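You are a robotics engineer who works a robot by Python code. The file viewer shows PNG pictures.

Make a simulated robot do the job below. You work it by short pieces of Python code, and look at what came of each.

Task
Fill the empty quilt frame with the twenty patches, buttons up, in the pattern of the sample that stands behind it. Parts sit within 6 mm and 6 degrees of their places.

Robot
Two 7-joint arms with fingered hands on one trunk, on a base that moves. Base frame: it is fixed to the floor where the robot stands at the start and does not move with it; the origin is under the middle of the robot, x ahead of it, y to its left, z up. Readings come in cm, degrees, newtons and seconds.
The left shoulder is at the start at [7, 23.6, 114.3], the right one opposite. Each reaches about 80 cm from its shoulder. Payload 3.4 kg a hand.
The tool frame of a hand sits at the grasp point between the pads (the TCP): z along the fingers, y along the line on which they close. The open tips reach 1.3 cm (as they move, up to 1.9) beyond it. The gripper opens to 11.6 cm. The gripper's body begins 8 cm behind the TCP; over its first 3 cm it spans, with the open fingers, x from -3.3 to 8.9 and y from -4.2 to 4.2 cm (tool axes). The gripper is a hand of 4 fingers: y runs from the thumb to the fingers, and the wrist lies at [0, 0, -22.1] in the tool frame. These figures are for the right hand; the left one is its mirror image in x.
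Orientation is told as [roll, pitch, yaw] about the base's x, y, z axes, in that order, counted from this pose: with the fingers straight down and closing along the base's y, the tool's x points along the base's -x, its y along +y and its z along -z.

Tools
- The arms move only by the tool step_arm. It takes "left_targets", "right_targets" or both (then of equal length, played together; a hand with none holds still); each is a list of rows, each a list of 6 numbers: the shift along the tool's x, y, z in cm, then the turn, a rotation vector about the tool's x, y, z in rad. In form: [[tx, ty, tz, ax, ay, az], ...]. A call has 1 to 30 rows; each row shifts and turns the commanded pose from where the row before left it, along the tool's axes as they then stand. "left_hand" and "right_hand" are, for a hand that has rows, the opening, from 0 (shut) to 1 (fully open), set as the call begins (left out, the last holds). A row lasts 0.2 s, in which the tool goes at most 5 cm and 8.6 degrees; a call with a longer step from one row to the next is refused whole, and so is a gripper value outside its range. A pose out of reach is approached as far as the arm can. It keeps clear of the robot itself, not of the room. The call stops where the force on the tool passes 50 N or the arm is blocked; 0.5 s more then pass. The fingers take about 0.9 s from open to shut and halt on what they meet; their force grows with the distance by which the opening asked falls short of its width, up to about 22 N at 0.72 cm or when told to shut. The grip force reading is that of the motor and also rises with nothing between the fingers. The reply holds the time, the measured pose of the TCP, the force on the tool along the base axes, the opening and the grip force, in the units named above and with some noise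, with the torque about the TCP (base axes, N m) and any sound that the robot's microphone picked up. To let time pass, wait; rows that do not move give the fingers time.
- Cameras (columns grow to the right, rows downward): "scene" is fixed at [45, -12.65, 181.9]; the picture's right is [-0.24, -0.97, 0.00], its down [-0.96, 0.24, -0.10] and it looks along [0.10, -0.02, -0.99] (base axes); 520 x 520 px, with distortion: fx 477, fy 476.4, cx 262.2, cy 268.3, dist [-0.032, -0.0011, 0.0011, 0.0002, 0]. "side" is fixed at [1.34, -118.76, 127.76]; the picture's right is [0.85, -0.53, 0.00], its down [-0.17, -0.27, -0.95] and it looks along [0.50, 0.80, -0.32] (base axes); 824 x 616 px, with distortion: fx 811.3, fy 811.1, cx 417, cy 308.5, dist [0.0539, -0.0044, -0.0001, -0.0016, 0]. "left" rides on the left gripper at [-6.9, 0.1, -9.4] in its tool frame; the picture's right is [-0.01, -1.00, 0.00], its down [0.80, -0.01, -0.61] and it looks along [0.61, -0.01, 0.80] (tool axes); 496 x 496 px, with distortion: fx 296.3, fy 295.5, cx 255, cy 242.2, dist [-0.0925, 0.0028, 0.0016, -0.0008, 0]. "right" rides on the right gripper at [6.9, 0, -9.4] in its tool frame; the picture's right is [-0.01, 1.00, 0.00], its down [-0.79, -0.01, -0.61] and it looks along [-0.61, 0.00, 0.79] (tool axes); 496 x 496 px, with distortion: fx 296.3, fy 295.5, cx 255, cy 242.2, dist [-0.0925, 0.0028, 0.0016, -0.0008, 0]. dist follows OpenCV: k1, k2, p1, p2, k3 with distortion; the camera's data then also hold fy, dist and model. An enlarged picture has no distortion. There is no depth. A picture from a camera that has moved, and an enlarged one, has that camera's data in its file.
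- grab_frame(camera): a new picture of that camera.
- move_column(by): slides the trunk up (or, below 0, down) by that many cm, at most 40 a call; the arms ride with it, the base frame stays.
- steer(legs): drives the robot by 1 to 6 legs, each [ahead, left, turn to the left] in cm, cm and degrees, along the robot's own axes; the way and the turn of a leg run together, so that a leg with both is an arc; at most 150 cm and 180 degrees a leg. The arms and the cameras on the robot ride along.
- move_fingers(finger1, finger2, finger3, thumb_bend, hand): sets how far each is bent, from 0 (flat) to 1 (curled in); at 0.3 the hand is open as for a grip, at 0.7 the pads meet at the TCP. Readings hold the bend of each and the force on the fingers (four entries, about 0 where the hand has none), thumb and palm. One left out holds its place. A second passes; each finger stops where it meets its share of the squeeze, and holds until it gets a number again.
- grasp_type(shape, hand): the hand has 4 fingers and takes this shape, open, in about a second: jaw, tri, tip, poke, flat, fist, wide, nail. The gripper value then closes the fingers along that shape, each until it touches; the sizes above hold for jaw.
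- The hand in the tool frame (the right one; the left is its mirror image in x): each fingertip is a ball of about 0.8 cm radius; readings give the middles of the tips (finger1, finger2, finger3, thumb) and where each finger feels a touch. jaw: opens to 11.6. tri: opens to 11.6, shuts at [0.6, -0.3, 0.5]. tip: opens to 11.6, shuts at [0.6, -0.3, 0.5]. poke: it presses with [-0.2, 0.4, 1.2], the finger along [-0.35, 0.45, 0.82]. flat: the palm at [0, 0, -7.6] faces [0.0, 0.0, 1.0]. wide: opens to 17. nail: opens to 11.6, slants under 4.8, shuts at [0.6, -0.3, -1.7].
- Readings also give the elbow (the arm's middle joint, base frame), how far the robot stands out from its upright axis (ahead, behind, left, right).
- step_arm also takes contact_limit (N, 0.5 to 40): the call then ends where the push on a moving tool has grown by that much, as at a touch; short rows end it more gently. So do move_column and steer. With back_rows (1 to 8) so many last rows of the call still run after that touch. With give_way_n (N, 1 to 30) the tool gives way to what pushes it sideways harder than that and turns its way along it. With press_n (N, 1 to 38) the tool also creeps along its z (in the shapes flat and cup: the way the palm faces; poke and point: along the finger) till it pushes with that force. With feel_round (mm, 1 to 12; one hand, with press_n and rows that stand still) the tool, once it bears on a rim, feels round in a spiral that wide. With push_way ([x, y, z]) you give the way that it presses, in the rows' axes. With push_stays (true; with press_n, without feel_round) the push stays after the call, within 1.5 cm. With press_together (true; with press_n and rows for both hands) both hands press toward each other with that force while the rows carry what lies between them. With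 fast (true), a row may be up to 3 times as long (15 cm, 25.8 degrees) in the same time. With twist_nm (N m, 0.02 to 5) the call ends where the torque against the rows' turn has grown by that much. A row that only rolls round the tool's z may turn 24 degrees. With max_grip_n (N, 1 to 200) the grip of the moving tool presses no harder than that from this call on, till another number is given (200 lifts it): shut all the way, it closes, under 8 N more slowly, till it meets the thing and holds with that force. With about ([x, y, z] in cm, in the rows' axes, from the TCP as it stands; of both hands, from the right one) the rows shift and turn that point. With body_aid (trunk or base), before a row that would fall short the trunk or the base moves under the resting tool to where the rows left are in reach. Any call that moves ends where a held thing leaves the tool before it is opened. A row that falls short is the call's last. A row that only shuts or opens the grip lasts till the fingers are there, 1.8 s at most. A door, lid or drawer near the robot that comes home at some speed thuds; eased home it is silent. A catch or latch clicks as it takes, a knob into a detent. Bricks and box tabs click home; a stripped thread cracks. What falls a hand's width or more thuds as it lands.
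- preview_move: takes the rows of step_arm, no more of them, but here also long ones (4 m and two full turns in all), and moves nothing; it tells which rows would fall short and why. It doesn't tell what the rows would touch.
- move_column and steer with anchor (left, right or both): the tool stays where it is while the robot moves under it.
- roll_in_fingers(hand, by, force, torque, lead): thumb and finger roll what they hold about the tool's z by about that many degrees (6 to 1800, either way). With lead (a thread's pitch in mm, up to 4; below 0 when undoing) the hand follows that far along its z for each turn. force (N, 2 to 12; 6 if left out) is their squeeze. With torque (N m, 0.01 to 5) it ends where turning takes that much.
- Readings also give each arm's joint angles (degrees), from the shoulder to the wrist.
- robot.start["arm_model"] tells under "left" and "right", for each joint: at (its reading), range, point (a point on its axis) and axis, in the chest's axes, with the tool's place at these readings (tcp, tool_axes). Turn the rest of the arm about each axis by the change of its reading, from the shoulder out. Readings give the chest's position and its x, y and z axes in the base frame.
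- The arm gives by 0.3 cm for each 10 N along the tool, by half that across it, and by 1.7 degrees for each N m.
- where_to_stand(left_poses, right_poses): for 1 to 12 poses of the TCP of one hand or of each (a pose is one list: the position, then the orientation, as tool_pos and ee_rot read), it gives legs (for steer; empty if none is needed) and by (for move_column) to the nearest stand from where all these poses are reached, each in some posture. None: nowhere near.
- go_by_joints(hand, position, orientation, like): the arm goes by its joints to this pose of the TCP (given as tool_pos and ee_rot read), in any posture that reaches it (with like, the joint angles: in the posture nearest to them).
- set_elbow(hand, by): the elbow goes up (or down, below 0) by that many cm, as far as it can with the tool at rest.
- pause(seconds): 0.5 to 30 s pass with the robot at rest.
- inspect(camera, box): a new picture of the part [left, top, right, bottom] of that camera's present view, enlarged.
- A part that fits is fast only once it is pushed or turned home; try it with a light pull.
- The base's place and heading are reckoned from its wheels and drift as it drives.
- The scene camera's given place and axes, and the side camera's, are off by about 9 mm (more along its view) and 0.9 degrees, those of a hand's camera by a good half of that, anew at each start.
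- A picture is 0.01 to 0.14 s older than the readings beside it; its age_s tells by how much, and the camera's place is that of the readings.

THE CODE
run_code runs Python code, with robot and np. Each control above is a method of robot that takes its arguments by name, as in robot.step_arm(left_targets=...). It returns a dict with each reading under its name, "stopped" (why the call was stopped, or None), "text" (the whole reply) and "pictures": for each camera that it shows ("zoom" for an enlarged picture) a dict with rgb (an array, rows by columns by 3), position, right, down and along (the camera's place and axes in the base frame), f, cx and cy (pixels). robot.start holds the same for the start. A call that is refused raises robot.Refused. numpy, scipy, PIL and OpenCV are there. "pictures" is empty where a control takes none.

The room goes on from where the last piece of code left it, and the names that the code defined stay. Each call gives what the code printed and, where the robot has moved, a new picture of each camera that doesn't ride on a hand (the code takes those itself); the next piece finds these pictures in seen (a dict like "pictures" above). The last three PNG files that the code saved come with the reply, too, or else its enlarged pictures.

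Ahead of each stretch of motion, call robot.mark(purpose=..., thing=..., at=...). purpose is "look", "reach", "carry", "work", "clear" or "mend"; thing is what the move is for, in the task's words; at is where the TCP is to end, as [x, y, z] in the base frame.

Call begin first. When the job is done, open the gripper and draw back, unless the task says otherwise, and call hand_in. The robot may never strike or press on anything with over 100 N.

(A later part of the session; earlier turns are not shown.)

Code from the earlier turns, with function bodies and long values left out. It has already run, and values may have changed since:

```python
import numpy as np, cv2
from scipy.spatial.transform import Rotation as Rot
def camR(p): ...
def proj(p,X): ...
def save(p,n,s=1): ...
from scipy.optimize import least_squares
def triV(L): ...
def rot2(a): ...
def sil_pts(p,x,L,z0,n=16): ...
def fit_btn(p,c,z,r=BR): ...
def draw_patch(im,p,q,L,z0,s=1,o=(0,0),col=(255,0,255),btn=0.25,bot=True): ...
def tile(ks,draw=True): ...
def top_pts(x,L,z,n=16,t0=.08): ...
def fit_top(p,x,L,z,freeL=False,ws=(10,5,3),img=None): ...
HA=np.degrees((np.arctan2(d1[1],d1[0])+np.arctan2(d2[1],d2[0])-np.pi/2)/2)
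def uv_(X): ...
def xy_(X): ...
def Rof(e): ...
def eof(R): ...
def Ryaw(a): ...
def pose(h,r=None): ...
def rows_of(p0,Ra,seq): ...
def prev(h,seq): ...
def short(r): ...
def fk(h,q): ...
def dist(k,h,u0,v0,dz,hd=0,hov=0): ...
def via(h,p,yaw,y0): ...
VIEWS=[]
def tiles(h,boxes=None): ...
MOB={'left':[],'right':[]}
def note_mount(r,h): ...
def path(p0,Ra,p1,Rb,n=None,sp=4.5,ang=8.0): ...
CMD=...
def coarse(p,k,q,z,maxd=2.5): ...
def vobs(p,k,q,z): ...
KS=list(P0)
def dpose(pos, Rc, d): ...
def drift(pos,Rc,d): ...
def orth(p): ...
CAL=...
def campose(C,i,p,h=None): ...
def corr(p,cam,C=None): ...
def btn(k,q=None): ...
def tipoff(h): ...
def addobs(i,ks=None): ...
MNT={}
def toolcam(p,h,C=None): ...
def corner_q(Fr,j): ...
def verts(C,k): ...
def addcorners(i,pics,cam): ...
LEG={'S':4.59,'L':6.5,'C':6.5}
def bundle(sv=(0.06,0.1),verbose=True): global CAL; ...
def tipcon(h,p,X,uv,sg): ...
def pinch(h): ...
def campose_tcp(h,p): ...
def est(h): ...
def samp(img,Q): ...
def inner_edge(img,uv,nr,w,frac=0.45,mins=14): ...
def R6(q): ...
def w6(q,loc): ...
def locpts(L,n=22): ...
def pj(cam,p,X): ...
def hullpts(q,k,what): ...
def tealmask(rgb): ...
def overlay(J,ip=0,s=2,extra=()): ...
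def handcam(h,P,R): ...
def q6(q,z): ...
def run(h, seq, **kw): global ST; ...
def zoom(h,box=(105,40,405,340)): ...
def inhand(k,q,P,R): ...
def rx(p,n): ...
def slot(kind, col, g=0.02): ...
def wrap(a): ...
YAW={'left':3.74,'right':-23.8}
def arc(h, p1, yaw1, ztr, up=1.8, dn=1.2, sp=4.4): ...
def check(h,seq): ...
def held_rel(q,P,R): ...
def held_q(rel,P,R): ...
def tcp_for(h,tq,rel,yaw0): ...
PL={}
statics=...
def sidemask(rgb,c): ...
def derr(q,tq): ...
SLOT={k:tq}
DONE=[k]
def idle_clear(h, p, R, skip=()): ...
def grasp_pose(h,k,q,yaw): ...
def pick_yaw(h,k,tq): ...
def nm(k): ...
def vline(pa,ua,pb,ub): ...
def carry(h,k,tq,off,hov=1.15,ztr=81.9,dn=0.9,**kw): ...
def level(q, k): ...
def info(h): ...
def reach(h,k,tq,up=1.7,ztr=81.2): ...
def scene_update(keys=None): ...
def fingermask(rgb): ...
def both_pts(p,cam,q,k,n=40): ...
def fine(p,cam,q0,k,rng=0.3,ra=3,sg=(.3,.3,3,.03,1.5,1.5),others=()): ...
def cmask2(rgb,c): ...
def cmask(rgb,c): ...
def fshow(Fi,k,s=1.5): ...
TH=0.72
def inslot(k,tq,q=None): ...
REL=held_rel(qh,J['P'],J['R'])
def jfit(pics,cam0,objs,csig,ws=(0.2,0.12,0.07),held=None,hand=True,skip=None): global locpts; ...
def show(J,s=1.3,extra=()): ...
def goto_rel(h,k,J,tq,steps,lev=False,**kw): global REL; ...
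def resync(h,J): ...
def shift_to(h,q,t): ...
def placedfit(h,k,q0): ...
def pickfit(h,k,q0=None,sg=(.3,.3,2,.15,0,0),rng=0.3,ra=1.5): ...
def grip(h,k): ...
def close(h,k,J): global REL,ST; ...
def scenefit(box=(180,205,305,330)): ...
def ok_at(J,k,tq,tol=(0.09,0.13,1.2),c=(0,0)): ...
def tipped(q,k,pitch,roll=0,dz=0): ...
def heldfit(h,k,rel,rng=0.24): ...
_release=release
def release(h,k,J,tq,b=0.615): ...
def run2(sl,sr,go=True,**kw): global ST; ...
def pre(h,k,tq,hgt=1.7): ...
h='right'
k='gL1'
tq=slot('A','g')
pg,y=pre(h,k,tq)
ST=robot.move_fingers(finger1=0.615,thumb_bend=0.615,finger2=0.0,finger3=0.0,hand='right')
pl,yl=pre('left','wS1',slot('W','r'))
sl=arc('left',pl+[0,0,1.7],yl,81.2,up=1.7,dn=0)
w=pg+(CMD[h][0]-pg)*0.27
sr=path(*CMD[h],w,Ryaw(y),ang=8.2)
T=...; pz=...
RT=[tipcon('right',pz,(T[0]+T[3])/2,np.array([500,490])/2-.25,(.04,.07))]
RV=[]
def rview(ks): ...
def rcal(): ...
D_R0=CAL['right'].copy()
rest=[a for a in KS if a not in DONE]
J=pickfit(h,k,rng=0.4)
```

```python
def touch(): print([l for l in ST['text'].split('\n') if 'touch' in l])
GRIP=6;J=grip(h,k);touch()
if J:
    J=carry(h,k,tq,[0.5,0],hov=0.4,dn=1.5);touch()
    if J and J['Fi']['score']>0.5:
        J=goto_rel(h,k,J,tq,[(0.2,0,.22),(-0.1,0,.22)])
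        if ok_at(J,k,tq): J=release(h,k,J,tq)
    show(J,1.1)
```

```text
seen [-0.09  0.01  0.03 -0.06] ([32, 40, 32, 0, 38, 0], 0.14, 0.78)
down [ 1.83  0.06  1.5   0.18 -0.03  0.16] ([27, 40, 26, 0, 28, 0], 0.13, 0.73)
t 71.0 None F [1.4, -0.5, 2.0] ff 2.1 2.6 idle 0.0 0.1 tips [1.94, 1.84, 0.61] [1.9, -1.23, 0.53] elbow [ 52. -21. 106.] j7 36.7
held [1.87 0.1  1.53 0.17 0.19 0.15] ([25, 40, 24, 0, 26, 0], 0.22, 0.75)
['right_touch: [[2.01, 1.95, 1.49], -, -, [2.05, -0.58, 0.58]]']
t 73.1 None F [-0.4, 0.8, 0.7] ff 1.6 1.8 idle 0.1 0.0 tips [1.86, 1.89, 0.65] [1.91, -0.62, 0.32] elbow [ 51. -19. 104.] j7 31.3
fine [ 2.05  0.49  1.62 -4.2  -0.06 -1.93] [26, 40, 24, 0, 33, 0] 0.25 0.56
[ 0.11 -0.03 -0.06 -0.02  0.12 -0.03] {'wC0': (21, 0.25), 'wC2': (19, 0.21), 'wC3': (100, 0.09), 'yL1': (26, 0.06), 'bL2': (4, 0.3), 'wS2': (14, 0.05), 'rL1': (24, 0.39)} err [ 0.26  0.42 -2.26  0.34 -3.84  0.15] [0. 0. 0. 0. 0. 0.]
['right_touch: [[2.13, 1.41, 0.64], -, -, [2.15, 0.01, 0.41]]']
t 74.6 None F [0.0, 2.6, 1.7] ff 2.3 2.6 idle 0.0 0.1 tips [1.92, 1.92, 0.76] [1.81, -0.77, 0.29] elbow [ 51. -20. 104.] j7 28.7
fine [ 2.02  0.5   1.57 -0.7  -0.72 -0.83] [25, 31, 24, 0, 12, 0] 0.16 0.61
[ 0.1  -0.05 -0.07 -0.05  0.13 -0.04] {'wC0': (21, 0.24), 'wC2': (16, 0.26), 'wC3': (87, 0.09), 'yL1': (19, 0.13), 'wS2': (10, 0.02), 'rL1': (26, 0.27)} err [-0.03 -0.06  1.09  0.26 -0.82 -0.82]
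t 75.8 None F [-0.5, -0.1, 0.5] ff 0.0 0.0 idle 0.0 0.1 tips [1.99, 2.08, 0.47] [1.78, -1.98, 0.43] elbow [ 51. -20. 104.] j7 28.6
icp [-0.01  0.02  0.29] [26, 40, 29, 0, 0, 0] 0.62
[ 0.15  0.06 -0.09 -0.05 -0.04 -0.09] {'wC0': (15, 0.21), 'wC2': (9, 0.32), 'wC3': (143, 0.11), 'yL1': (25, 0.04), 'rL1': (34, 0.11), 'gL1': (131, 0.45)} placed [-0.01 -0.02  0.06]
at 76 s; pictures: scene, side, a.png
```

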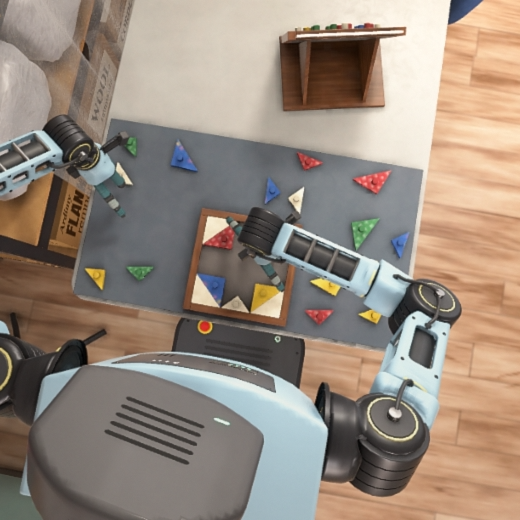

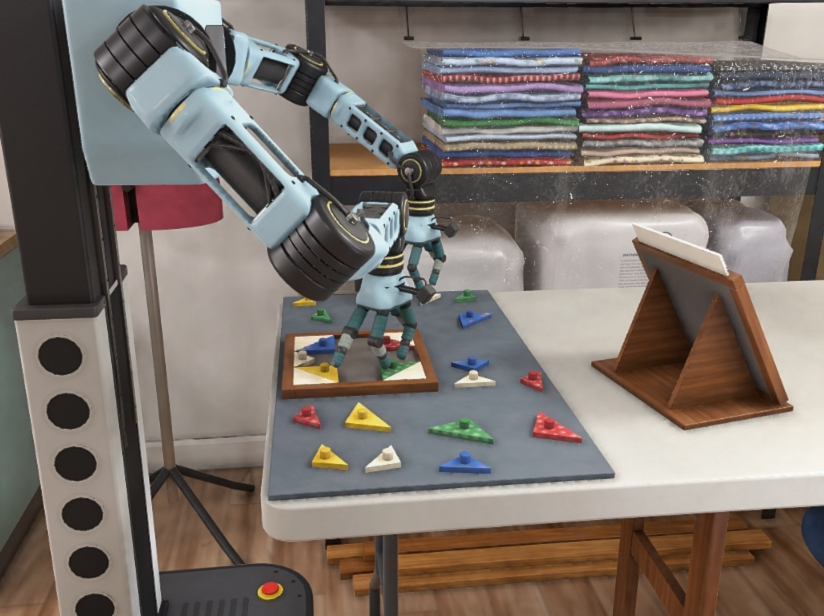

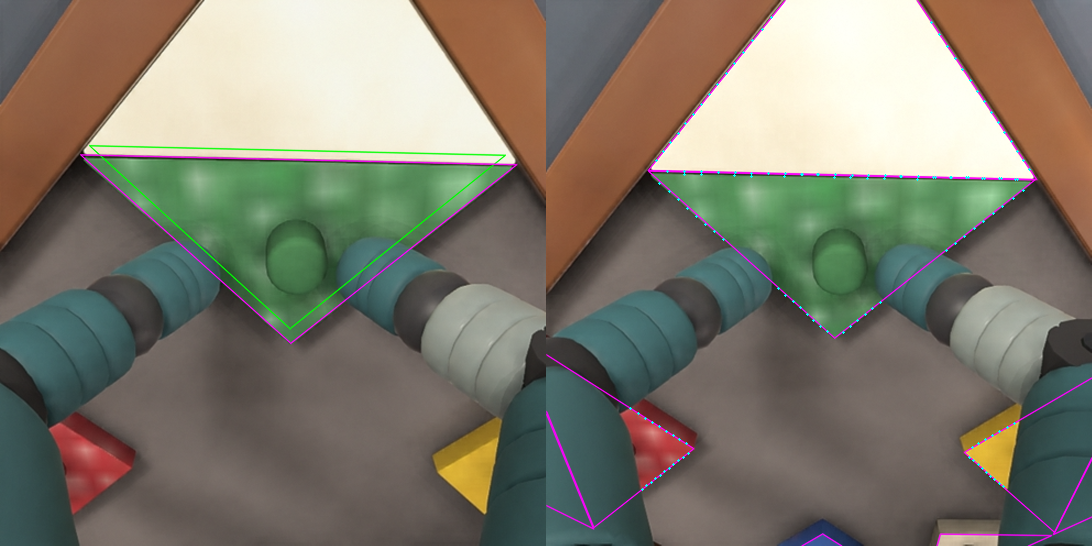

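```python
GZ=1.58;CL=(0.695,0.673);BIAS={'left':np.zeros(3),'right':np.array([-0.09,-0.1,0.02])}
def aim(h):
    T=np.array(ST[h+'_fingertips']);pn=pinch(h).copy();pn[1]=0.7*(T[0,1]+T[3,1])/2;pn[2]=GZ;return pn+BIAS[h]
def grip(h,k):
    J=pickfit(h,k,rng=0.4);qq=J['Q'][k];print('seen',qq[:4]-q6(CAL['P'][k],CAL['z'])[:4],J['N'][1:])
    if J['Fi']['score']<0.45 or J['Fi']['r']>0.6 or abs(qq[3]-CAL['z'])>0.3: save(fshow(J['Fi'],k),'a.png');return None
    CMD[h]=(J['P'],CMD[h][1]);pn=aim(h);pg=np.r_[btn(k,qq),qq[3]]-J['R']@pn
    run(h,[(pg+[0,0,0.6],CMD[h][1]),(pg,CMD[h][1])],max_grip_n=GRIP)
    P,R=est(h);q0=qq.copy();q0[[0,1,3]]+=P-pg
    J=pickfit(h,k,q0,(.3,.3,1,.08,0,0),rng=0.24);ih=inhand(k,J['Q'][k],J['P'],J['R']);e=ih[:3]-pn;print('down',e,J['N'][1:])
    if max(ST[h+'_finger forces'])>0.4 or abs(e[0])>0.16 or abs(e[1])>0.25 or abs(e[2])>0.13: info(h);save(fshow(J['Fi'],k),'a.png');globals()['JG']=J;return None
    return close(h,k,J)
def close(h,k,J):
    global ST,REL
    rel=held_rel(J['Q'][k],J['P'],J['R'])
    ST=robot.move_fingers(finger1=CL[0],thumb_bend=CL[1],hand=h);info(h);touch()
    P,R=est(h);J=pickfit(h,k,held_q(rel,P,R),(.3,.3,3,.02,.3,.3),ra=3);print('held',inhand(k,J['Q'][k],J['P'],J['R']),J['N'][1:])
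    qh=J['Q'][k].copy();qh[4:]=0;REL=held_rel(qh,J['P'],J['R']);globals()['JG']=J
    f=ST[h+'_finger forces'];T=np.array(ST[h+'_fingertips'])
    if min(f[0],f[4])<1.0 or T[0,1]-T[3,1]>2.9: save(fshow(J['Fi'],k),'a.png');return None
    return J
def release(h,k,J,tq,b=0.625):
    global ST
    T=np.array(ST[h+'_fingertips']);bb=[min(b,0.7-(abs(y)+0.38-0.8)/14.3) for y in(T[0,1],T[3,1])]
    robot.mark(purpose='clear',thing=nm(k),at=CMD[h][0].tolist())
    ST=robot.move_fingers(finger1=float(bb[0]),thumb_bend=float(bb[1]),hand=h);info(h)
    J2=placedfit(h,k,level(J['Q'][k],k));print('placed',derr(J2['Q'][k],tq)[:3])
    PL[k]=(J2['Q'][k],[.03,.03,.3,0,0,0]);SLOT[k]=tq;CMD[h]=(J2['P'],CMD[h][1]);DONE.append(k);return J2
def placedfit(h,k,q0):
    P,R=est(h);pics=[zoom(h),zoom(h,(0,0,300,300)),zoom(h,(196,0,496,300))]
    o=statics();q0=q0.copy();q0[3]=CAL['F'][5];q0[4:]=0;o[k]=(q0,[.2,.2,2,0.0,0,0])
    J=jfit(pics,handcam(h,P,R),o,(.2,.2,.12,.12,.12,.35),ws=(.25,.12,.07));J['P']=P+J['dcam'][:3];print(J['N'].get(k),end=' ');return J
def gaps(k,tq,q=None):
    # least distance from this patch's outline to each neighbour (below 0: overlap)
    from itertools import product
    A=w6(tq if q is None else q,np.c_[triV(LEG[k[1]]),np.zeros(3)])[:,:2];out={}
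    for kk,(qq,_) in statics().items():
        if kk==k: continue
        B=w6(qq,np.c_[triV(LEG[kk[1]]),np.zeros(3)])[:,:2];s=-9
        for U,W in((A,B),(B,A)):
            for i in range(3):
                d=U[(i+1)%3]-U[i];n=np.array([d[1],-d[0]])/np.linalg.norm(d);s=max(s,((W-U[i])@n).min())
        if s<0.8: out[kk]=round(float(s),2)
    Fr=CAL['F'];r=Fr[3]+0.01-np.abs((A-Fr[:2])@rot2(Fr[2])).max()
    if r<0.8: out['rail']=round(float(r),2)
    return out
k='wS3';tq=slot('W','g');J=None
if reach(h,k,tq):
    JS=scene_update();print(gaps(k,tq),inslot('yL1',tq).round(2).tolist(),inslot('gL1',tq).round(2).tolist());J=grip(h,k)
if J:
    J=carry(h,k,tq,[0.5,0],hov=1.15,dn=1.0);show(J,1.1);print(gaps(k,tq,J['Q'][k]))
```

```text
wS3 yaw 90 turn 0 idle room 1.32
t 78.0 None F [0.6, 0.5, -1.1] ff 0.0 0.0 idle 0.0 0.0 tips [1.99, 2.08, 0.47] [1.83, -2.08, 0.53] elbow [ 53. -17. 105.] j7 51.2
scene [ 0.01 -0.01  0.02] yL1 [0.01, -0.09, 0.53] 66; bL2 [-0.02, 0.09, 0.12] 50; wS2 [-0.04, -0.02, -0.07] 66; rL1 [0.0, 0.07, 0.08] 66; gL1 [-0.01, -0.01, 0.27] 63
{'wC2': 0.09, 'wC3': 0.09, 'yL1': 0.0, 'gL1': 0.14, 'rail': 0.03} [[5.37, 3.3], [5.31, 9.79], [-1.11, 3.24]] [[5.42, -3.37], [-1.07, -3.38], [5.42, -9.86]]
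seen [-0.04  0.02 -0.03 -0.09] (0.08, 0.91)
down [-0.    0.01 -0.03] (0.08, 0.88)
t 80.2 None F [-1.0, 0.0, 0.8] ff 1.7 0.4 idle 0.0 0.0 tips [1.87, 1.64, 0.59] [1.81, -1.36, 0.51] elbow [ 53. -17. 105.] j7 50.4
['right_touch: [[1.93, 1.29, 1.11], -, -, [2.06, -0.42, 0.46]]']
held [1.9  0.13 1.59 0.07 0.09 0.61] (0.23, 0.83)
at 80 s; pictures: scene, side, a.png
```

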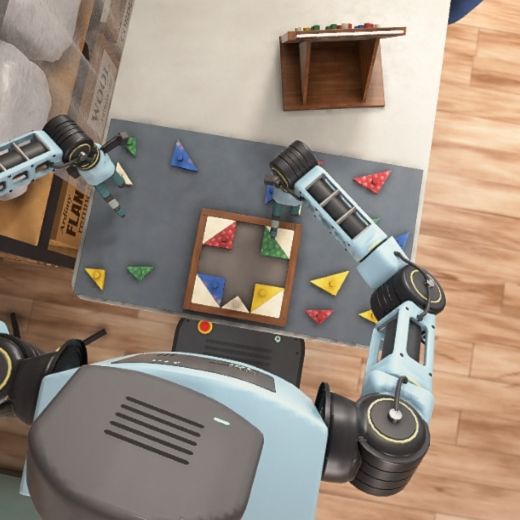

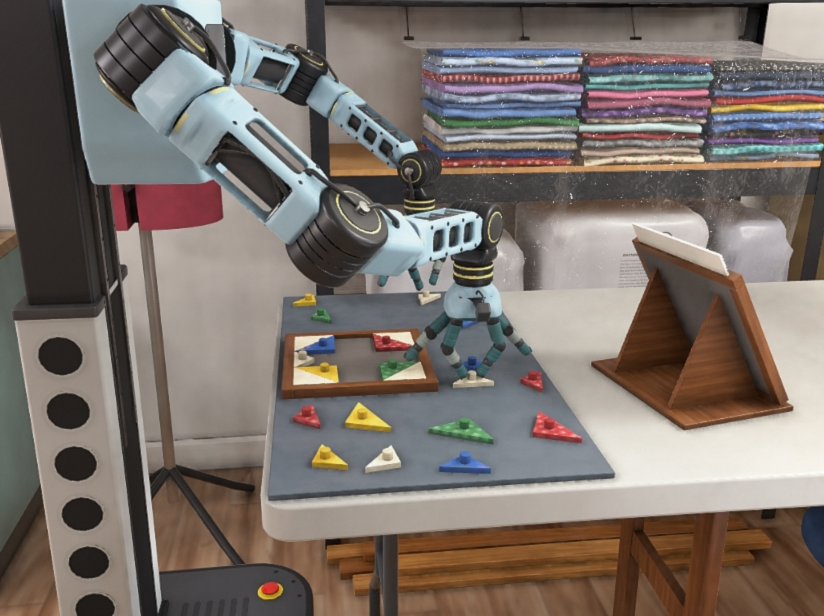

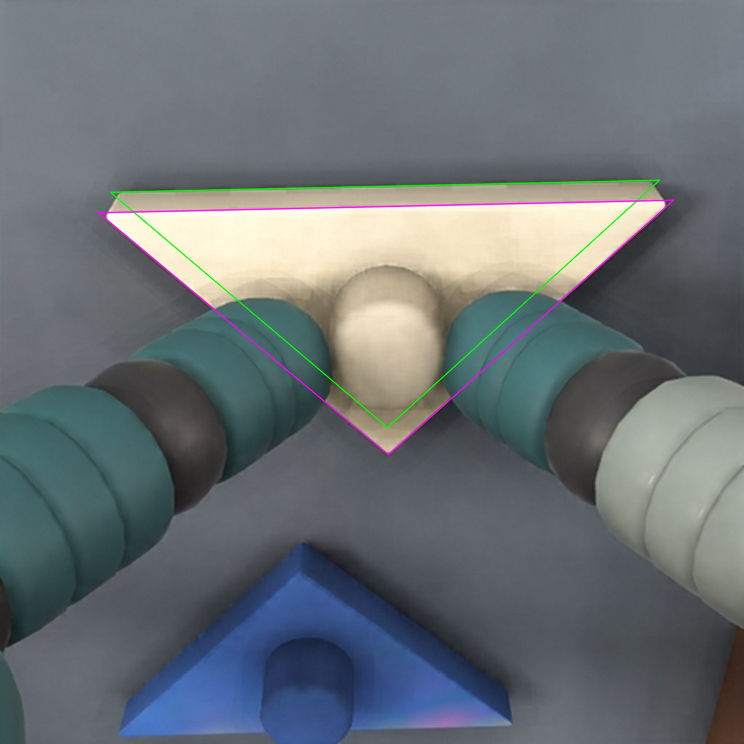

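```python
print(ST['right_tool_pos'],JG['P'],JG['Q'][k])
CL=(0.69,0.688);J=close(h,k,JG);print(ST['right_tool_pos'])
tq[:2]+=rot2(tq[2])@[0,-0.06]
if J:
    J=carry(h,k,tq,[0.5,0],hov=1.15,dn=1.0);touch();show(J,1.1);print(gaps(k,tq,J['Q'][k]))
```

```text
[69.53, -24.49, 78.36] [ 69.5  -24.51  78.32] [ 68.51 -26.44  66.78  76.72  -0.09  -0.06]
t 81.2 None F [0.1, -0.5, 0.4] ff 4.4 3.3 idle 0.0 0.0 tips [1.9, 1.51, 0.69] [1.83, -1.06, 0.52] elbow [ 53. -16. 105.] j7 50.4
['right_touch: [[2.11, 1.17, 0.84], -, -, [1.97, -0.44, 0.45]]']
held [ 1.96  0.19  1.61  0.07  0.47 -0.82] (0.13, 0.88)
[69.56, -24.5, 78.38]
t 83.0 None F [-0.2, -0.8, -0.5] ff 2.6 2.6 idle 0.0 0.0 tips [1.88, 1.58, 0.62] [1.92, -0.94, 0.42] elbow [ 46. -22. 102.] j7 72.9
fine [ 1.99  0.14  1.63 -1.6   0.39 -3.41] [20, 40, 22, 0, 40, 0] 0.1 0.89
[ 0.09 -0.05 -0.07  0.26 -0.11 -0.12] {'wC2': (84, 0.37), 'wC3': (96, 0.36), 'yL1': (47, 0.12), 'bL2': (18, 0.05), 'rL1': (20, 0.11), 'gL1': (54, 0.1)} err [ 0.62 -0.24 -2.64  1.03 -1.72  0.19] [0. 0. 0. 0. 0. 0.]
['right_touch: [[1.99, 0.97, 0.64], -, -, [2.03, -0.3, 0.44]]']
{'wC3': 0.26, 'yL1': 0.26, 'gL1': -0.1, 'rail': 0.5}
at 83 s; pictures: scene, side, a.png
```

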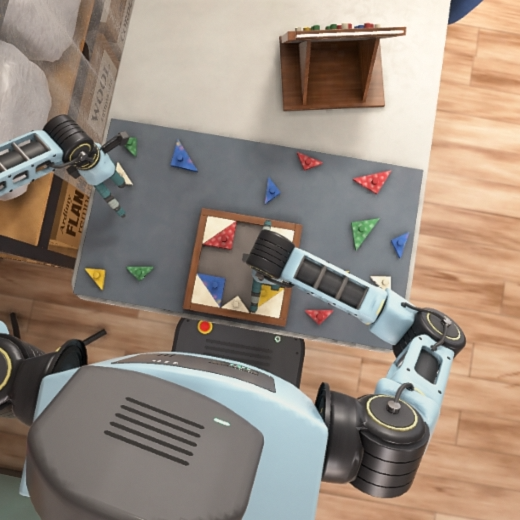

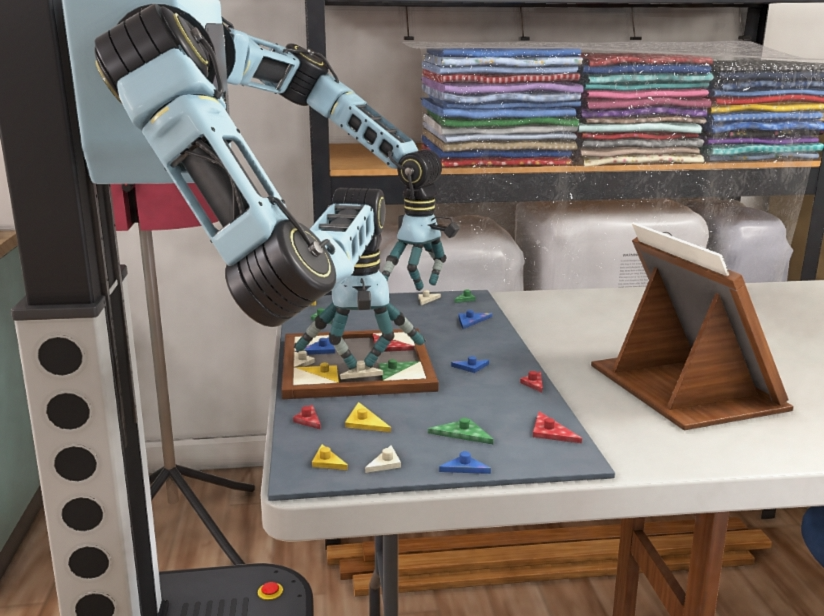

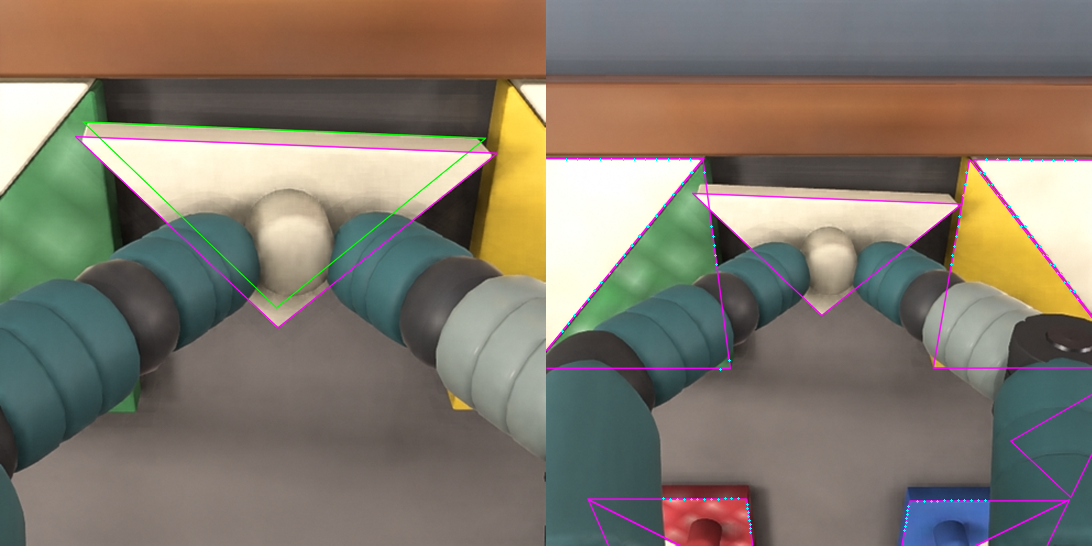

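```python
def goto_rel(h,k,J,tq,steps,lev=False,**kw):
    global REL
    REL=J['rel'];q=level(J['Q'][k],k) if lev else J['Q'][k];seq=[]
    for s_ in steps:
        t=tq.copy();t[:2]+=rot2(tq[2])@np.array(s_[:2]);t[3]+=s_[2];p,R_,dy=shift_to(h,q,t);seq.append((p,R_))
    run(h,seq,**kw);YAW[h]+=dy;f=ST[h+'_finger forces'];print(ST['stopped'],'F',ST[h+'_ft_force'],f[0],f[4],end=' ')
    J=heldfit(h,k,REL,0.16);print(' err',derr(J['Q'][k],tq),gaps(k,tq,J['Q'][k]));CMD[h]=(J['P'],CMD[h][1])
    if ST['stopped']: resync(h,J)
    return J
def lined(J,k,tq,off,tol=(0.15,0.08,1.0)):
    e=derr(J['Q'][k],tq);return abs(e[0]-off[0])<tol[0] and abs(e[1]-off[1])<tol[1] and abs(e[2])<tol[2] and ST['stopped'] is None
J=goto_rel(h,k,J,tq,[(0.45,0,0.92)])
if lined(J,k,tq,(0.45,0),(0.2,0.1,1.5)):
    J=goto_rel(h,k,J,tq,[(0.4,0,0.8),(0.35,0,0.22),(-0.09,0,0.22)],contact_limit=3.5)
    if ok_at(J,k,tq): J=release(h,k,J,tq)
show(J,1.1)
```

```text
None F [0.7, 0.1, 0.2] 2.6 2.5 fine [ 1.99  0.16  1.62 -2.98  0.54 -3.84] [22, 40, 22, 0, 40, 0] 0.09 0.9
 err [ 0.45  0.01 -0.56  0.98 -3.06  0.36] {'wC2': 0.47, 'wC3': 0.36, 'yL1': 0.05, 'gL1': 0.1, 'rail': 0.44}
None F [-0.4, 0.0, 0.4] 2.7 2.6 fine [ 1.97  0.15  1.64 -1.89 -0.67 -3.04] [21, 40, 25, 0, 20, 0] 0.15 0.68
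 err [-0.01  0.01  0.76  0.18 -1.91 -0.9 ] {'wC2': 0.15, 'wC3': 0.07, 'yL1': 0.06, 'gL1': 0.08, 'rail': -0.02}
t 85.8 None F [-0.1, 0.0, -0.1] ff 0.0 0.0 idle 0.0 0.0 tips [1.89, 1.96, 0.53] [1.96, -2.07, 0.46] elbow [ 46. -22. 102.] j7 69.9
(129, 0.22) placed [-0.06  0.09  0.05]
at 86 s; pictures: scene, side, a.png
```

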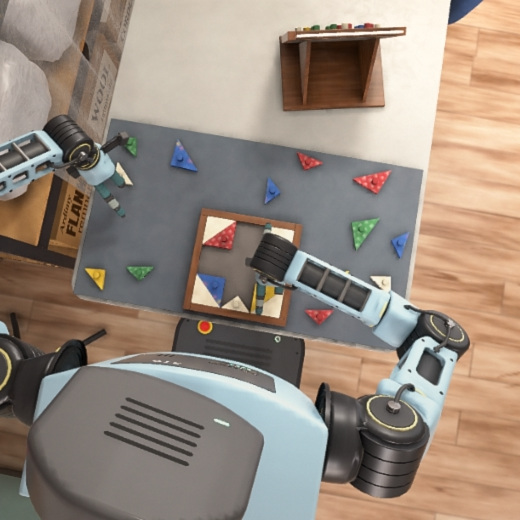

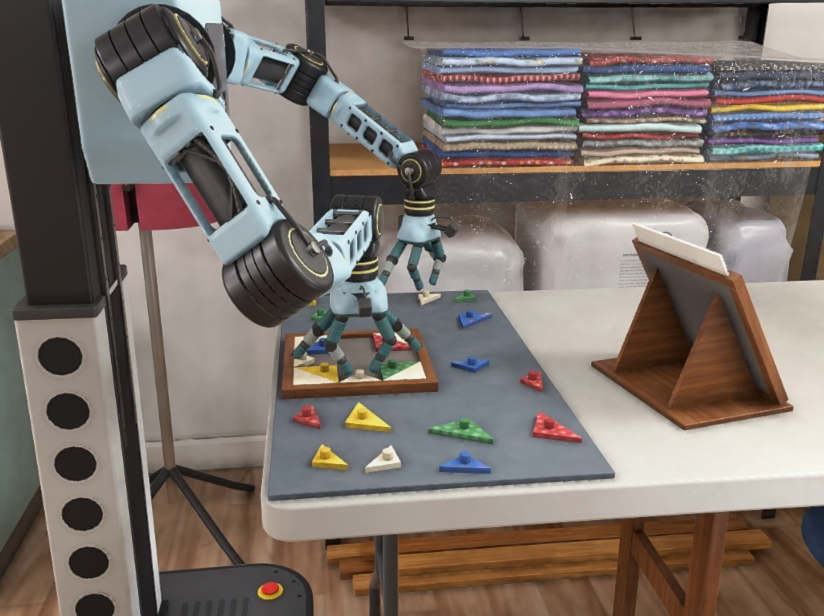

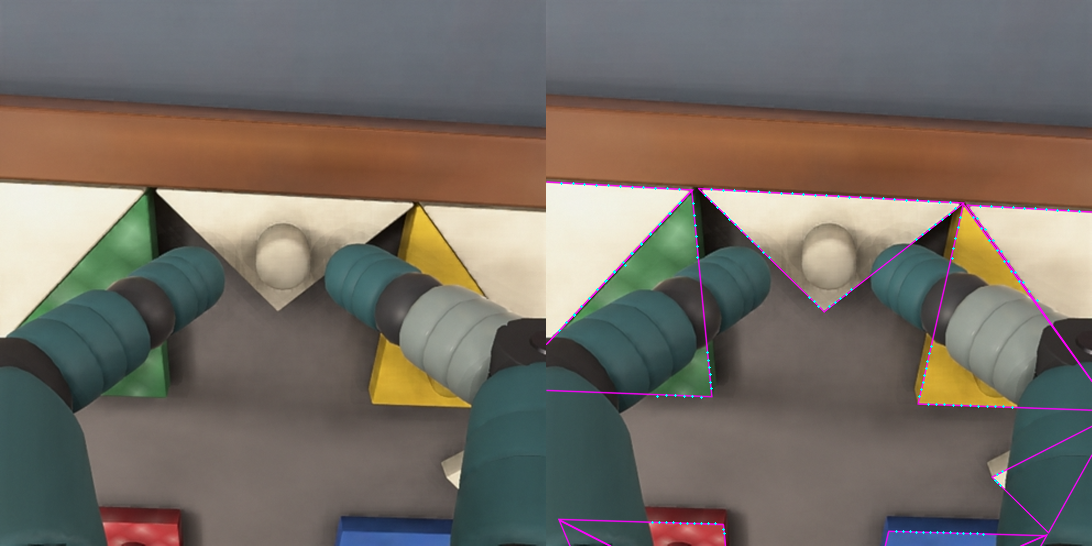

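```python
def poly(q,k,cut=0.07):
    V=triV(LEG[k[1]]);P=[V[0]]
    for i,(a,b) in((1,(0,2)),(2,(1,0))):
        for j in(a,b): d=V[j]-V[i];P.append(V[i]+d/np.linalg.norm(d)*cut)
    return np.array(P)@rot2(q[2]).T+q[:2]
def gapfield(k,q,T):
    A=poly(q,k);G={}
    for kk,(qq,_) in statics().items():
        if kk==k or np.linalg.norm(qq[:2]-q[:2])>10: continue
        B=poly(qq,kk);s=np.full(len(T),-9.)
        for U,W,sg in((A,B,-1),(B,A,1)):
            for i in range(len(U)):
                d=U[(i+1)%len(U)]-U[i];n=np.array([d[1],-d[0]])/np.linalg.norm(d);s=np.maximum(s,((W-U[i])@n).min()+sg*T@n)
        G[kk]=s
    Fr=CAL['F'];G['rail']=Fr[3]+0.02-np.abs((A[None]+T[:,None]-Fr[:2])@rot2(Fr[2])).max((1,2));return G
GRID=np.array([(a,b) for a in np.arange(-.45,.451,.01) for b in np.arange(-.45,.451,.01)])
def pack(k,q,d):
    # farthest free place along the local direction d
    G=np.min(list(gapfield(k,q,GRID@rot2(q[2]).T).values()),0);sc=GRID@np.array(d)+np.minimum(G+0.01,0)*20;j=sc.argmax();t=q.copy();t[:2]+=rot2(q[2])@GRID[j];print('packed',GRID[j],round(G[j],2));return t
def roomiest(k,q,off,along=True):
    # sideways shift that leaves most room at the set-down offset
    T=np.array(off)+np.outer(np.arange(-.3,.301,.01),along);G=np.min(list(gapfield(k,q,T@rot2(q[2]).T).values()),0);j=G.argmax();print('room',T[j],round(G[j],2));return T[j]
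def gaps(k,tq,q=None): return {a:round(float(v[0]),2) for a,v in gapfield(k,tq if q is None else q,np.zeros((1,2))).items() if v[0]<0.6}
def place(h,k,J,tq,off,press,tol=(0.1,0.13,1.5)):
    e=derr(J['Q'][k],tq)
    if J['Fi']['score']<0.5 or J['Fi']['r']>0.4: print('poor fit');return J,False
    zt=0.2+max(0,np.radians(abs(e[4]))*LEG[k[1]]*.707-0.15)
    J=goto_rel(h,k,J,tq,[(*off,max(0.95,min(e[3],1.1))),(*off,0.75),(*off,zt),(*press,zt)],contact_limit=3.5)
    if ok_at(J,k,tq,tol): return release(h,k,J,tq),True
    return J,False
def do(h,k,kind,col,first=True):
    global tq,J,off,press
    tq=slot(kind,col);J=None
    if first and not reach(h,k,tq): return False
    scene_update()
    if kind=='W': off=roomiest(k,tq,(0.4,0),(0,1));tq[:2]+=rot2(tq[2])@[-0.02,off[1]];off=(0.4,0);press=(-0.08,0)
    if kind=='C': tq=pack(k,tq,(-1.3,-1));off=(0.2,0.6);press=(-0.05,-0.06)
    if kind=='B': tq=pack(k,tq,np.array([-1.2,1])@rot2(-135));off=roomiest(k,tq,(0.27,0.55),np.array([1,0])@rot2(-135));press=(-0.01,-0.09)
    J=grip(h,k)
    if not J: return False
    J=carry(h,k,tq,off,hov=1.2,dn=1.0)
    if not J: return False
    J,ok=place(h,k,J,tq,off,press);show(J,1.1);return ok
def carry(h,k,tq,off,hov=1.15,ztr=81.9,dn=0.9,**kw):
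    t0=tq.copy();t0[:2]+=rot2(tq[2])@np.array(off);t0[3]+=hov
    p1,y1=tcp_for(h,t0,REL,YAW[h]);seq=arc(h,p1,y1,ztr,up=2.0,dn=dn)
    if not check(h,seq): return None
    robot.mark(purpose='carry',thing=nm(k),at=(p1-[0,0,hov]).tolist());run(h,seq,**kw);YAW[h]=y1;info(h)
    J=heldfit(h,k,REL);print(' cam',J['d'],sum(v[0] for v in J['N'].values()),'err',derr(J['Q'][k],tq));CMD[h]=(J['P'],CMD[h][1])
    if ST['stopped']: resync(h,J);show(J,1.1);globals()['JG']=J;return None
    return J
k='wS4';print(do(h,k,'W','b'))
```

```text
wS4 yaw 144 turn -54 idle room 3.64
t 89.0 None F [0.7, -0.1, -0.5] ff 0.1 0.0 idle 0.1 0.1 tips [1.97, 2.04, 0.48] [1.96, -2.07, 0.46] elbow [ 38. -37. 117.] j7 -3.1
scene [ 0.01 -0.    0.02] yL1 [0.01, -0.09, 0.48] 66; bL2 [-0.03, 0.09, 0.11] 50; wS2 [-0.04, -0.02, -0.09] 66; rL1 [0.0, 0.07, 0.06] 66; gL1 [-0.02, -0.01, 0.17] 66; wS3 [-0.05, 0.1, 0.04] 66
room [0.4  0.05] 0.17
seen [-0.15  0.02  0.13 -0.05] (0.07, 0.86)
down [0.01 0.09 0.04] (0.06, 0.84)
t 91.0 None F [0.1, 0.1, 0.2] ff 1.3 0.6 idle 0.0 0.0 tips [1.85, 1.56, 0.61] [1.88, -1.19, 0.37] elbow [ 38. -37. 116.] j7 -3.5
['right_touch: [[1.75, 1.2, 1.03], -, -, [1.78, -0.49, 0.35]]']
held [ 1.74  0.17  1.63 -0.21  0.09  0.04] (0.09, 0.78)
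False
at 91 s; pictures: scene, side, a.png
```

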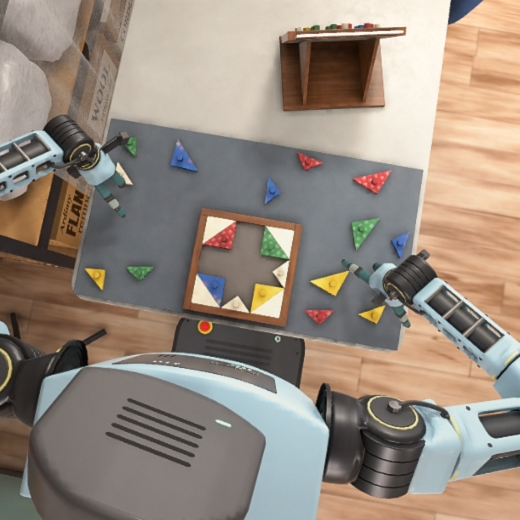

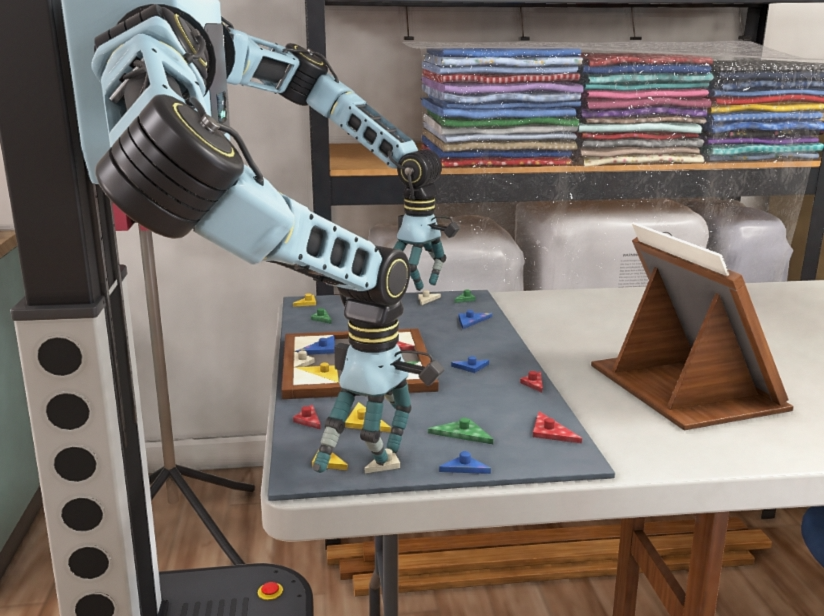

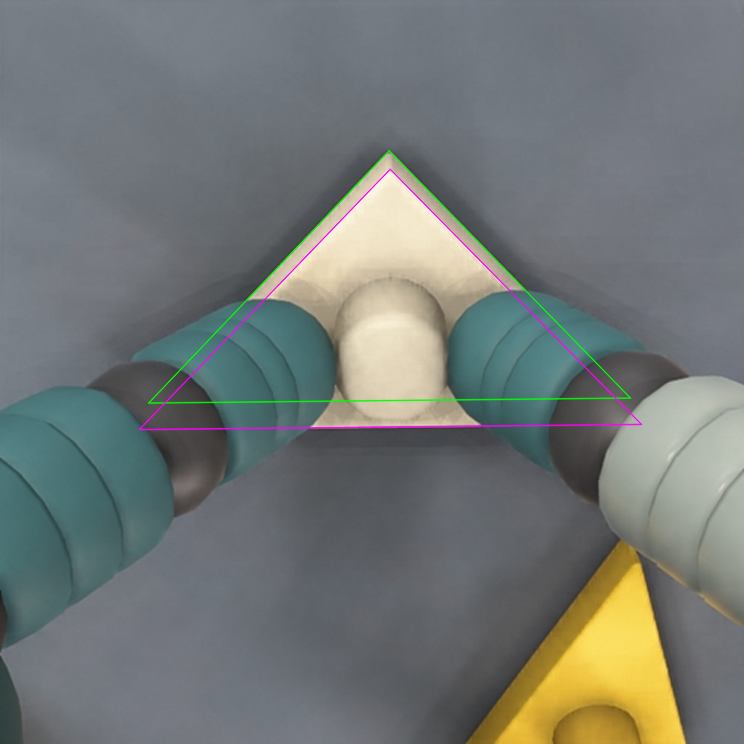

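```python
CL=(0.70,0.70)
def finish(h,k):
    global J
    J=carry(h,k,tq,off,hov=1.2,dn=1.0)
    if not J: return False
    J,ok=place(h,k,J,tq,off,press);show(J,1.1);return ok
J=close(h,k,JG)
if J: print(finish(h,k))
```

```text
t 91.9 None F [2.0, -0.4, 2.7] ff 4.3 4.5 idle 0.1 0.1 tips [1.85, 1.74, 0.69] [1.96, -0.93, 0.6] elbow [ 38. -37. 116.] j7 -3.5
['right_touch: [[1.74, 1.22, 0.95], -, -, [1.77, -0.32, 0.56]]']
held [ 1.76  0.31  1.63 -0.15  0.13  0.31] (0.13, 0.75)
t 93.6 stopped in row 7 (right hand): the held thing left the tool; the commanded pose is now the measured one F [-1.0, -0.6, 0.6] ff 0.1 0.0 idle 0.0 0.0 tips [1.95, 1.23, 0.68] [1.9, -0.77, 0.44] elbow [ 44. -32. 109.] j7 29.4
fine [ 1.81  0.34  1.63  0.09 -0.16  1.23] [3, 1, 6, 1, 0, 10] 0.68 0.12
 cam [ 0.13  0.17 -0.02  0.12 -0.   -0.05] 182 err [28.42  1.24 39.41  2.84  0.36 -0.04]
resync [ -0.13   0.22 104.19]
False
at 94 s; pictures: scene, side, a.png
```

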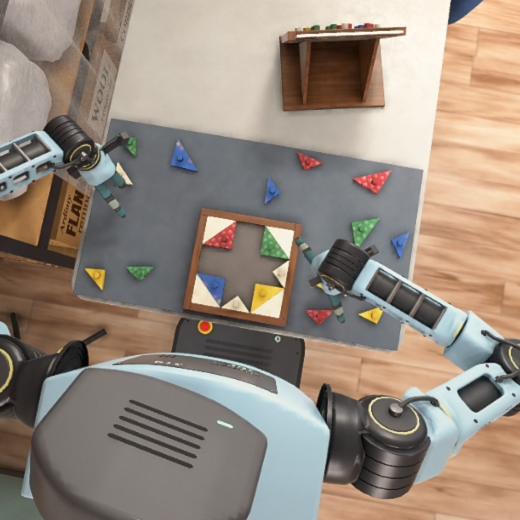

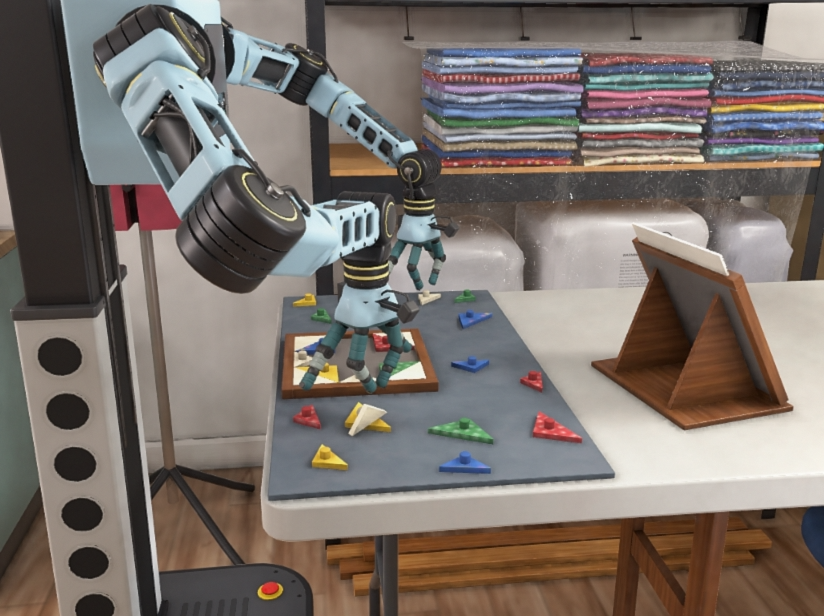

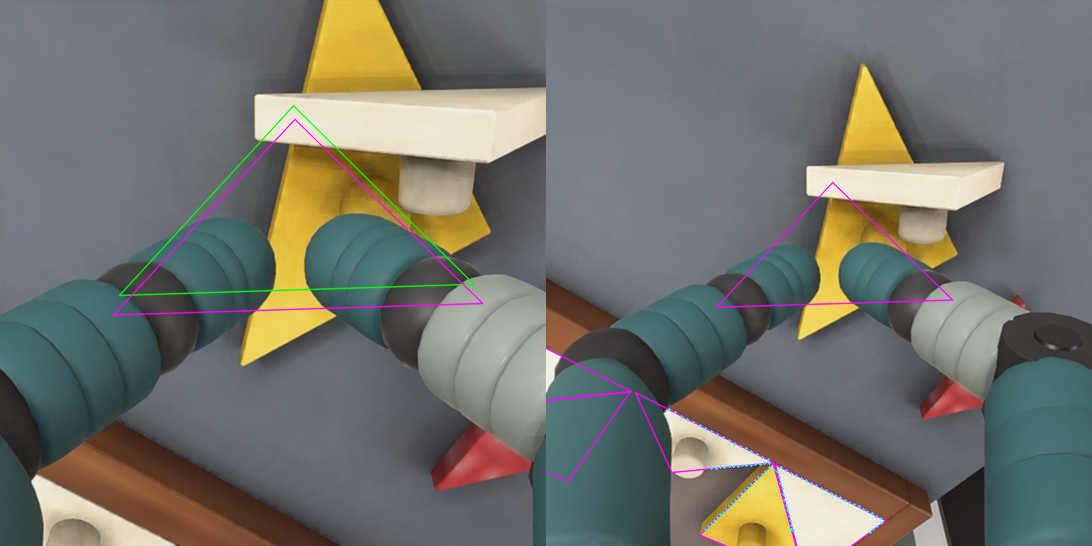

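```python
P,R=est(h);print(P,eof(R),uv_(P))
mz=zoom(h,(170,40,430,300));ms=robot.inspect(camera='side',box=[325,385,415,452])['pictures']['zoom']
save(np.hstack([cv2.resize(mz['rgb'],(613,613),interpolation=cv2.INTER_CUBIC),ms['rgb']]),'a.png')
```

```text
[ 49.85 -27.98  81.95] [ -0.13   0.22 104.19] [56.91 -5.41 81.95]
at 94 s; pictures: a.png
```

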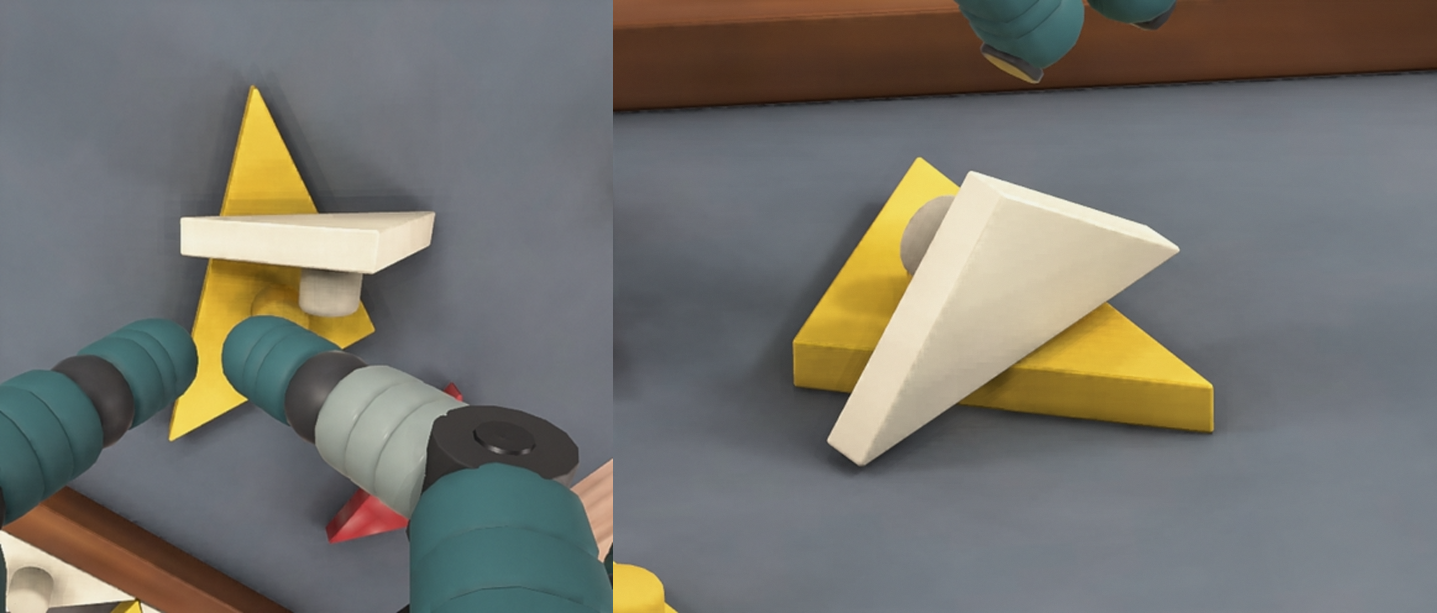

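```python
# side camera, re-registered on the yellow patch and the frame
camh=handcam(h,J['P'],J['R']) if J else handcam(h,JG['P'],JG['R']);msc=corr(ms,'side');cams=(msc['position'],camR(msc))
uh=lambda *a:(np.array(a,float)+.5)*496/613-.5
us=lambda *a:np.array(a,float)-[613,0]
qy=q6(CAL['P']['yL2'],CAL['z']);Vy=w6(qy,np.c_[triV(LEG['L']),np.zeros(3)])
print('yellow hand',pj(camh,mz,Vy)*613/496,'seen (374,329),(172,439),(254,86)');print('yellow side',pj(cams,ms,Vy)+[613,0],'seen (794,344),(1213,385),(919,157)')
def tri2(a,b,ds):
    A=np.zeros((3,3));bb=np.zeros(3)
    for cam,p,uv in((camh,mz,a),(cams,ms,b+ds)):
        d=np.r_[(uv-[p['cx'],p['cy']])/p['f'],1]@cam[1];d/=np.linalg.norm(d);M=np.eye(3)-np.outer(d,d);A+=M;bb+=M@cam[0]
    return np.linalg.solve(A,bb)
for a,b in[((374,329),(794,344)),((254,86),(1213,385)),((172,439),(919,157))]: print(tri2(uh(*a),us(*b),np.zeros(2)))
print(Vy)
```

```text
yellow hand [[377.04 330.05]
 [255.97  81.3 ]
 [168.92 442.06]] seen (374,329),(172,439),(254,86)
yellow side [[ 793.48  341.89]
 [1218.39  388.93]
 [ 918.78  155.85]] seen (794,344),(1213,385),(919,157)
[ 45.57 -29.2   76.62]
[ 50.18 -33.65  76.71]
[ 49.99 -24.73  76.74]
[[ 45.53 -29.23  76.69]
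 [ 50.18 -33.75  76.69]
 [ 50.05 -24.58  76.69]]
at 94 s; pictures: none, as the robot has not moved
```

```python
pts={'apexB':((378,230),(1001,196)),'apexT':((373,273),(971,171)),'A_B':((181,218),(1179,249)),'A_T':((181,254),(1147,228)),'B_B':((435,212),(860,466)),'B_T':((431,243),(828,441))}
W3={n:tri2(uh(*a),us(*b),np.zeros(2)) for n,(a,b) in pts.items()}
for n in W3: print(n,W3[n],uv_(W3[n]))
V=triV(LEG['S']);V[1:,1]*=0.98
def kabsch(A,B):
    r,e=Rot.align_vectors(B-B.mean(0),A-A.mean(0));return r.as_matrix(),B.mean(0)-r.as_matrix()@A.mean(0),e
for o in((1,2),(2,1)):
    L_=np.array([[*V[0],-TH],[*V[0],0],[*V[o[0]],-TH],[*V[o[0]],0],[*V[o[1]],-TH],[*V[o[1]],0]]);Rw_,tw,e=kabsch(L_,np.array(list(W3.values())));print(o,e)
    if e<0.6: RW,TW=Rw_,tw
print('apex dir',uv_(RW[:,0]),'hyp dir',uv_(RW[:,1]),'normal',uv_(RW[:,2]));bb=TW+RW@[0.26,0,0];print('button base',uv_(bb),'top',uv_(bb+1.2*RW[:,2]))
print('yellow button',uv_(btn('yL2')))
```

```text
apexB [ 47.52 -32.17  79.79] [ 56.47 -10.19  79.79]
apexT [ 47.38 -31.45  79.94] [56.05 -9.59 79.94]
A_B [ 51.12 -30.95  77.52] [59.27 -7.62 77.52]
A_T [ 50.97 -30.22  77.6 ] [58.84 -7.01 77.6 ]
B_B [ 45.13 -32.15  76.07] [ 54.28 -11.14  76.07]
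B_T [ 44.95 -31.49  76.22] [ 53.85 -10.6   76.22]
(1, 2) 0.15503138248046544
(2, 1) 1.7863563759306198
apex dir [-0.09 -0.25  0.96] hyp dir [0.79 0.57 0.23] normal [-0.6   0.78  0.15]
button base [56.22 -9.14 78.16] top [55.5  -8.2  78.34]
yellow button [55.9  -7.19]
at 94 s; pictures: none, as the robot has not moved
```

```python
CMD[h]=(JG['P'],CMD[h][1]);T=np.array(ST[h+'_fingertips']);mid=(T[0]+T[3])/2
nh=RW[:,2].copy();nh[2]=0;nh/=np.linalg.norm(nh);c=TW+RW@[2.16-0.35,0,0];Rr=Ryaw(YAW[h]);print(c,mid)
def tipat(d,z): return (np.r_[(c+nh*d)[:2],z]-Rr@mid,Rr)
seq=[tipat(1.5,81.2),tipat(1.4,79.7),tipat(0.8,79.7),tipat(0.3,79.75),tipat(-0.15,79.85),tipat(-0.55,80.0),tipat(-0.8,80.5),tipat(-0.8,81.3),tipat(-0.8,82.3)]
if check(h,seq):
    robot.mark(purpose='mend',thing='small white patch',at=seq[-1][0].tolist());run(h,seq);info(h)
    P,R=est(h);mz=zoom(h,(125,40,385,300));ms=robot.inspect(camera='side',box=[335,390,425,457])['pictures']['zoom']
    save(np.hstack([cv2.resize(mz['rgb'],(613,613),interpolation=cv2.INTER_CUBIC),ms['rgb']]),'a.png')
```

```text
[ 47.42 -31.41  79.65] [1.92 0.23 0.56]
t 96.0 None F [-0.4, -0.2, 0.0] ff 0.0 0.0 idle 0.0 0.1 tips [1.95, 1.23, 0.68] [1.9, -0.77, 0.44] elbow [ 41. -34. 112.] j7 27.5
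at 96 s; pictures: scene, side, a.png
```

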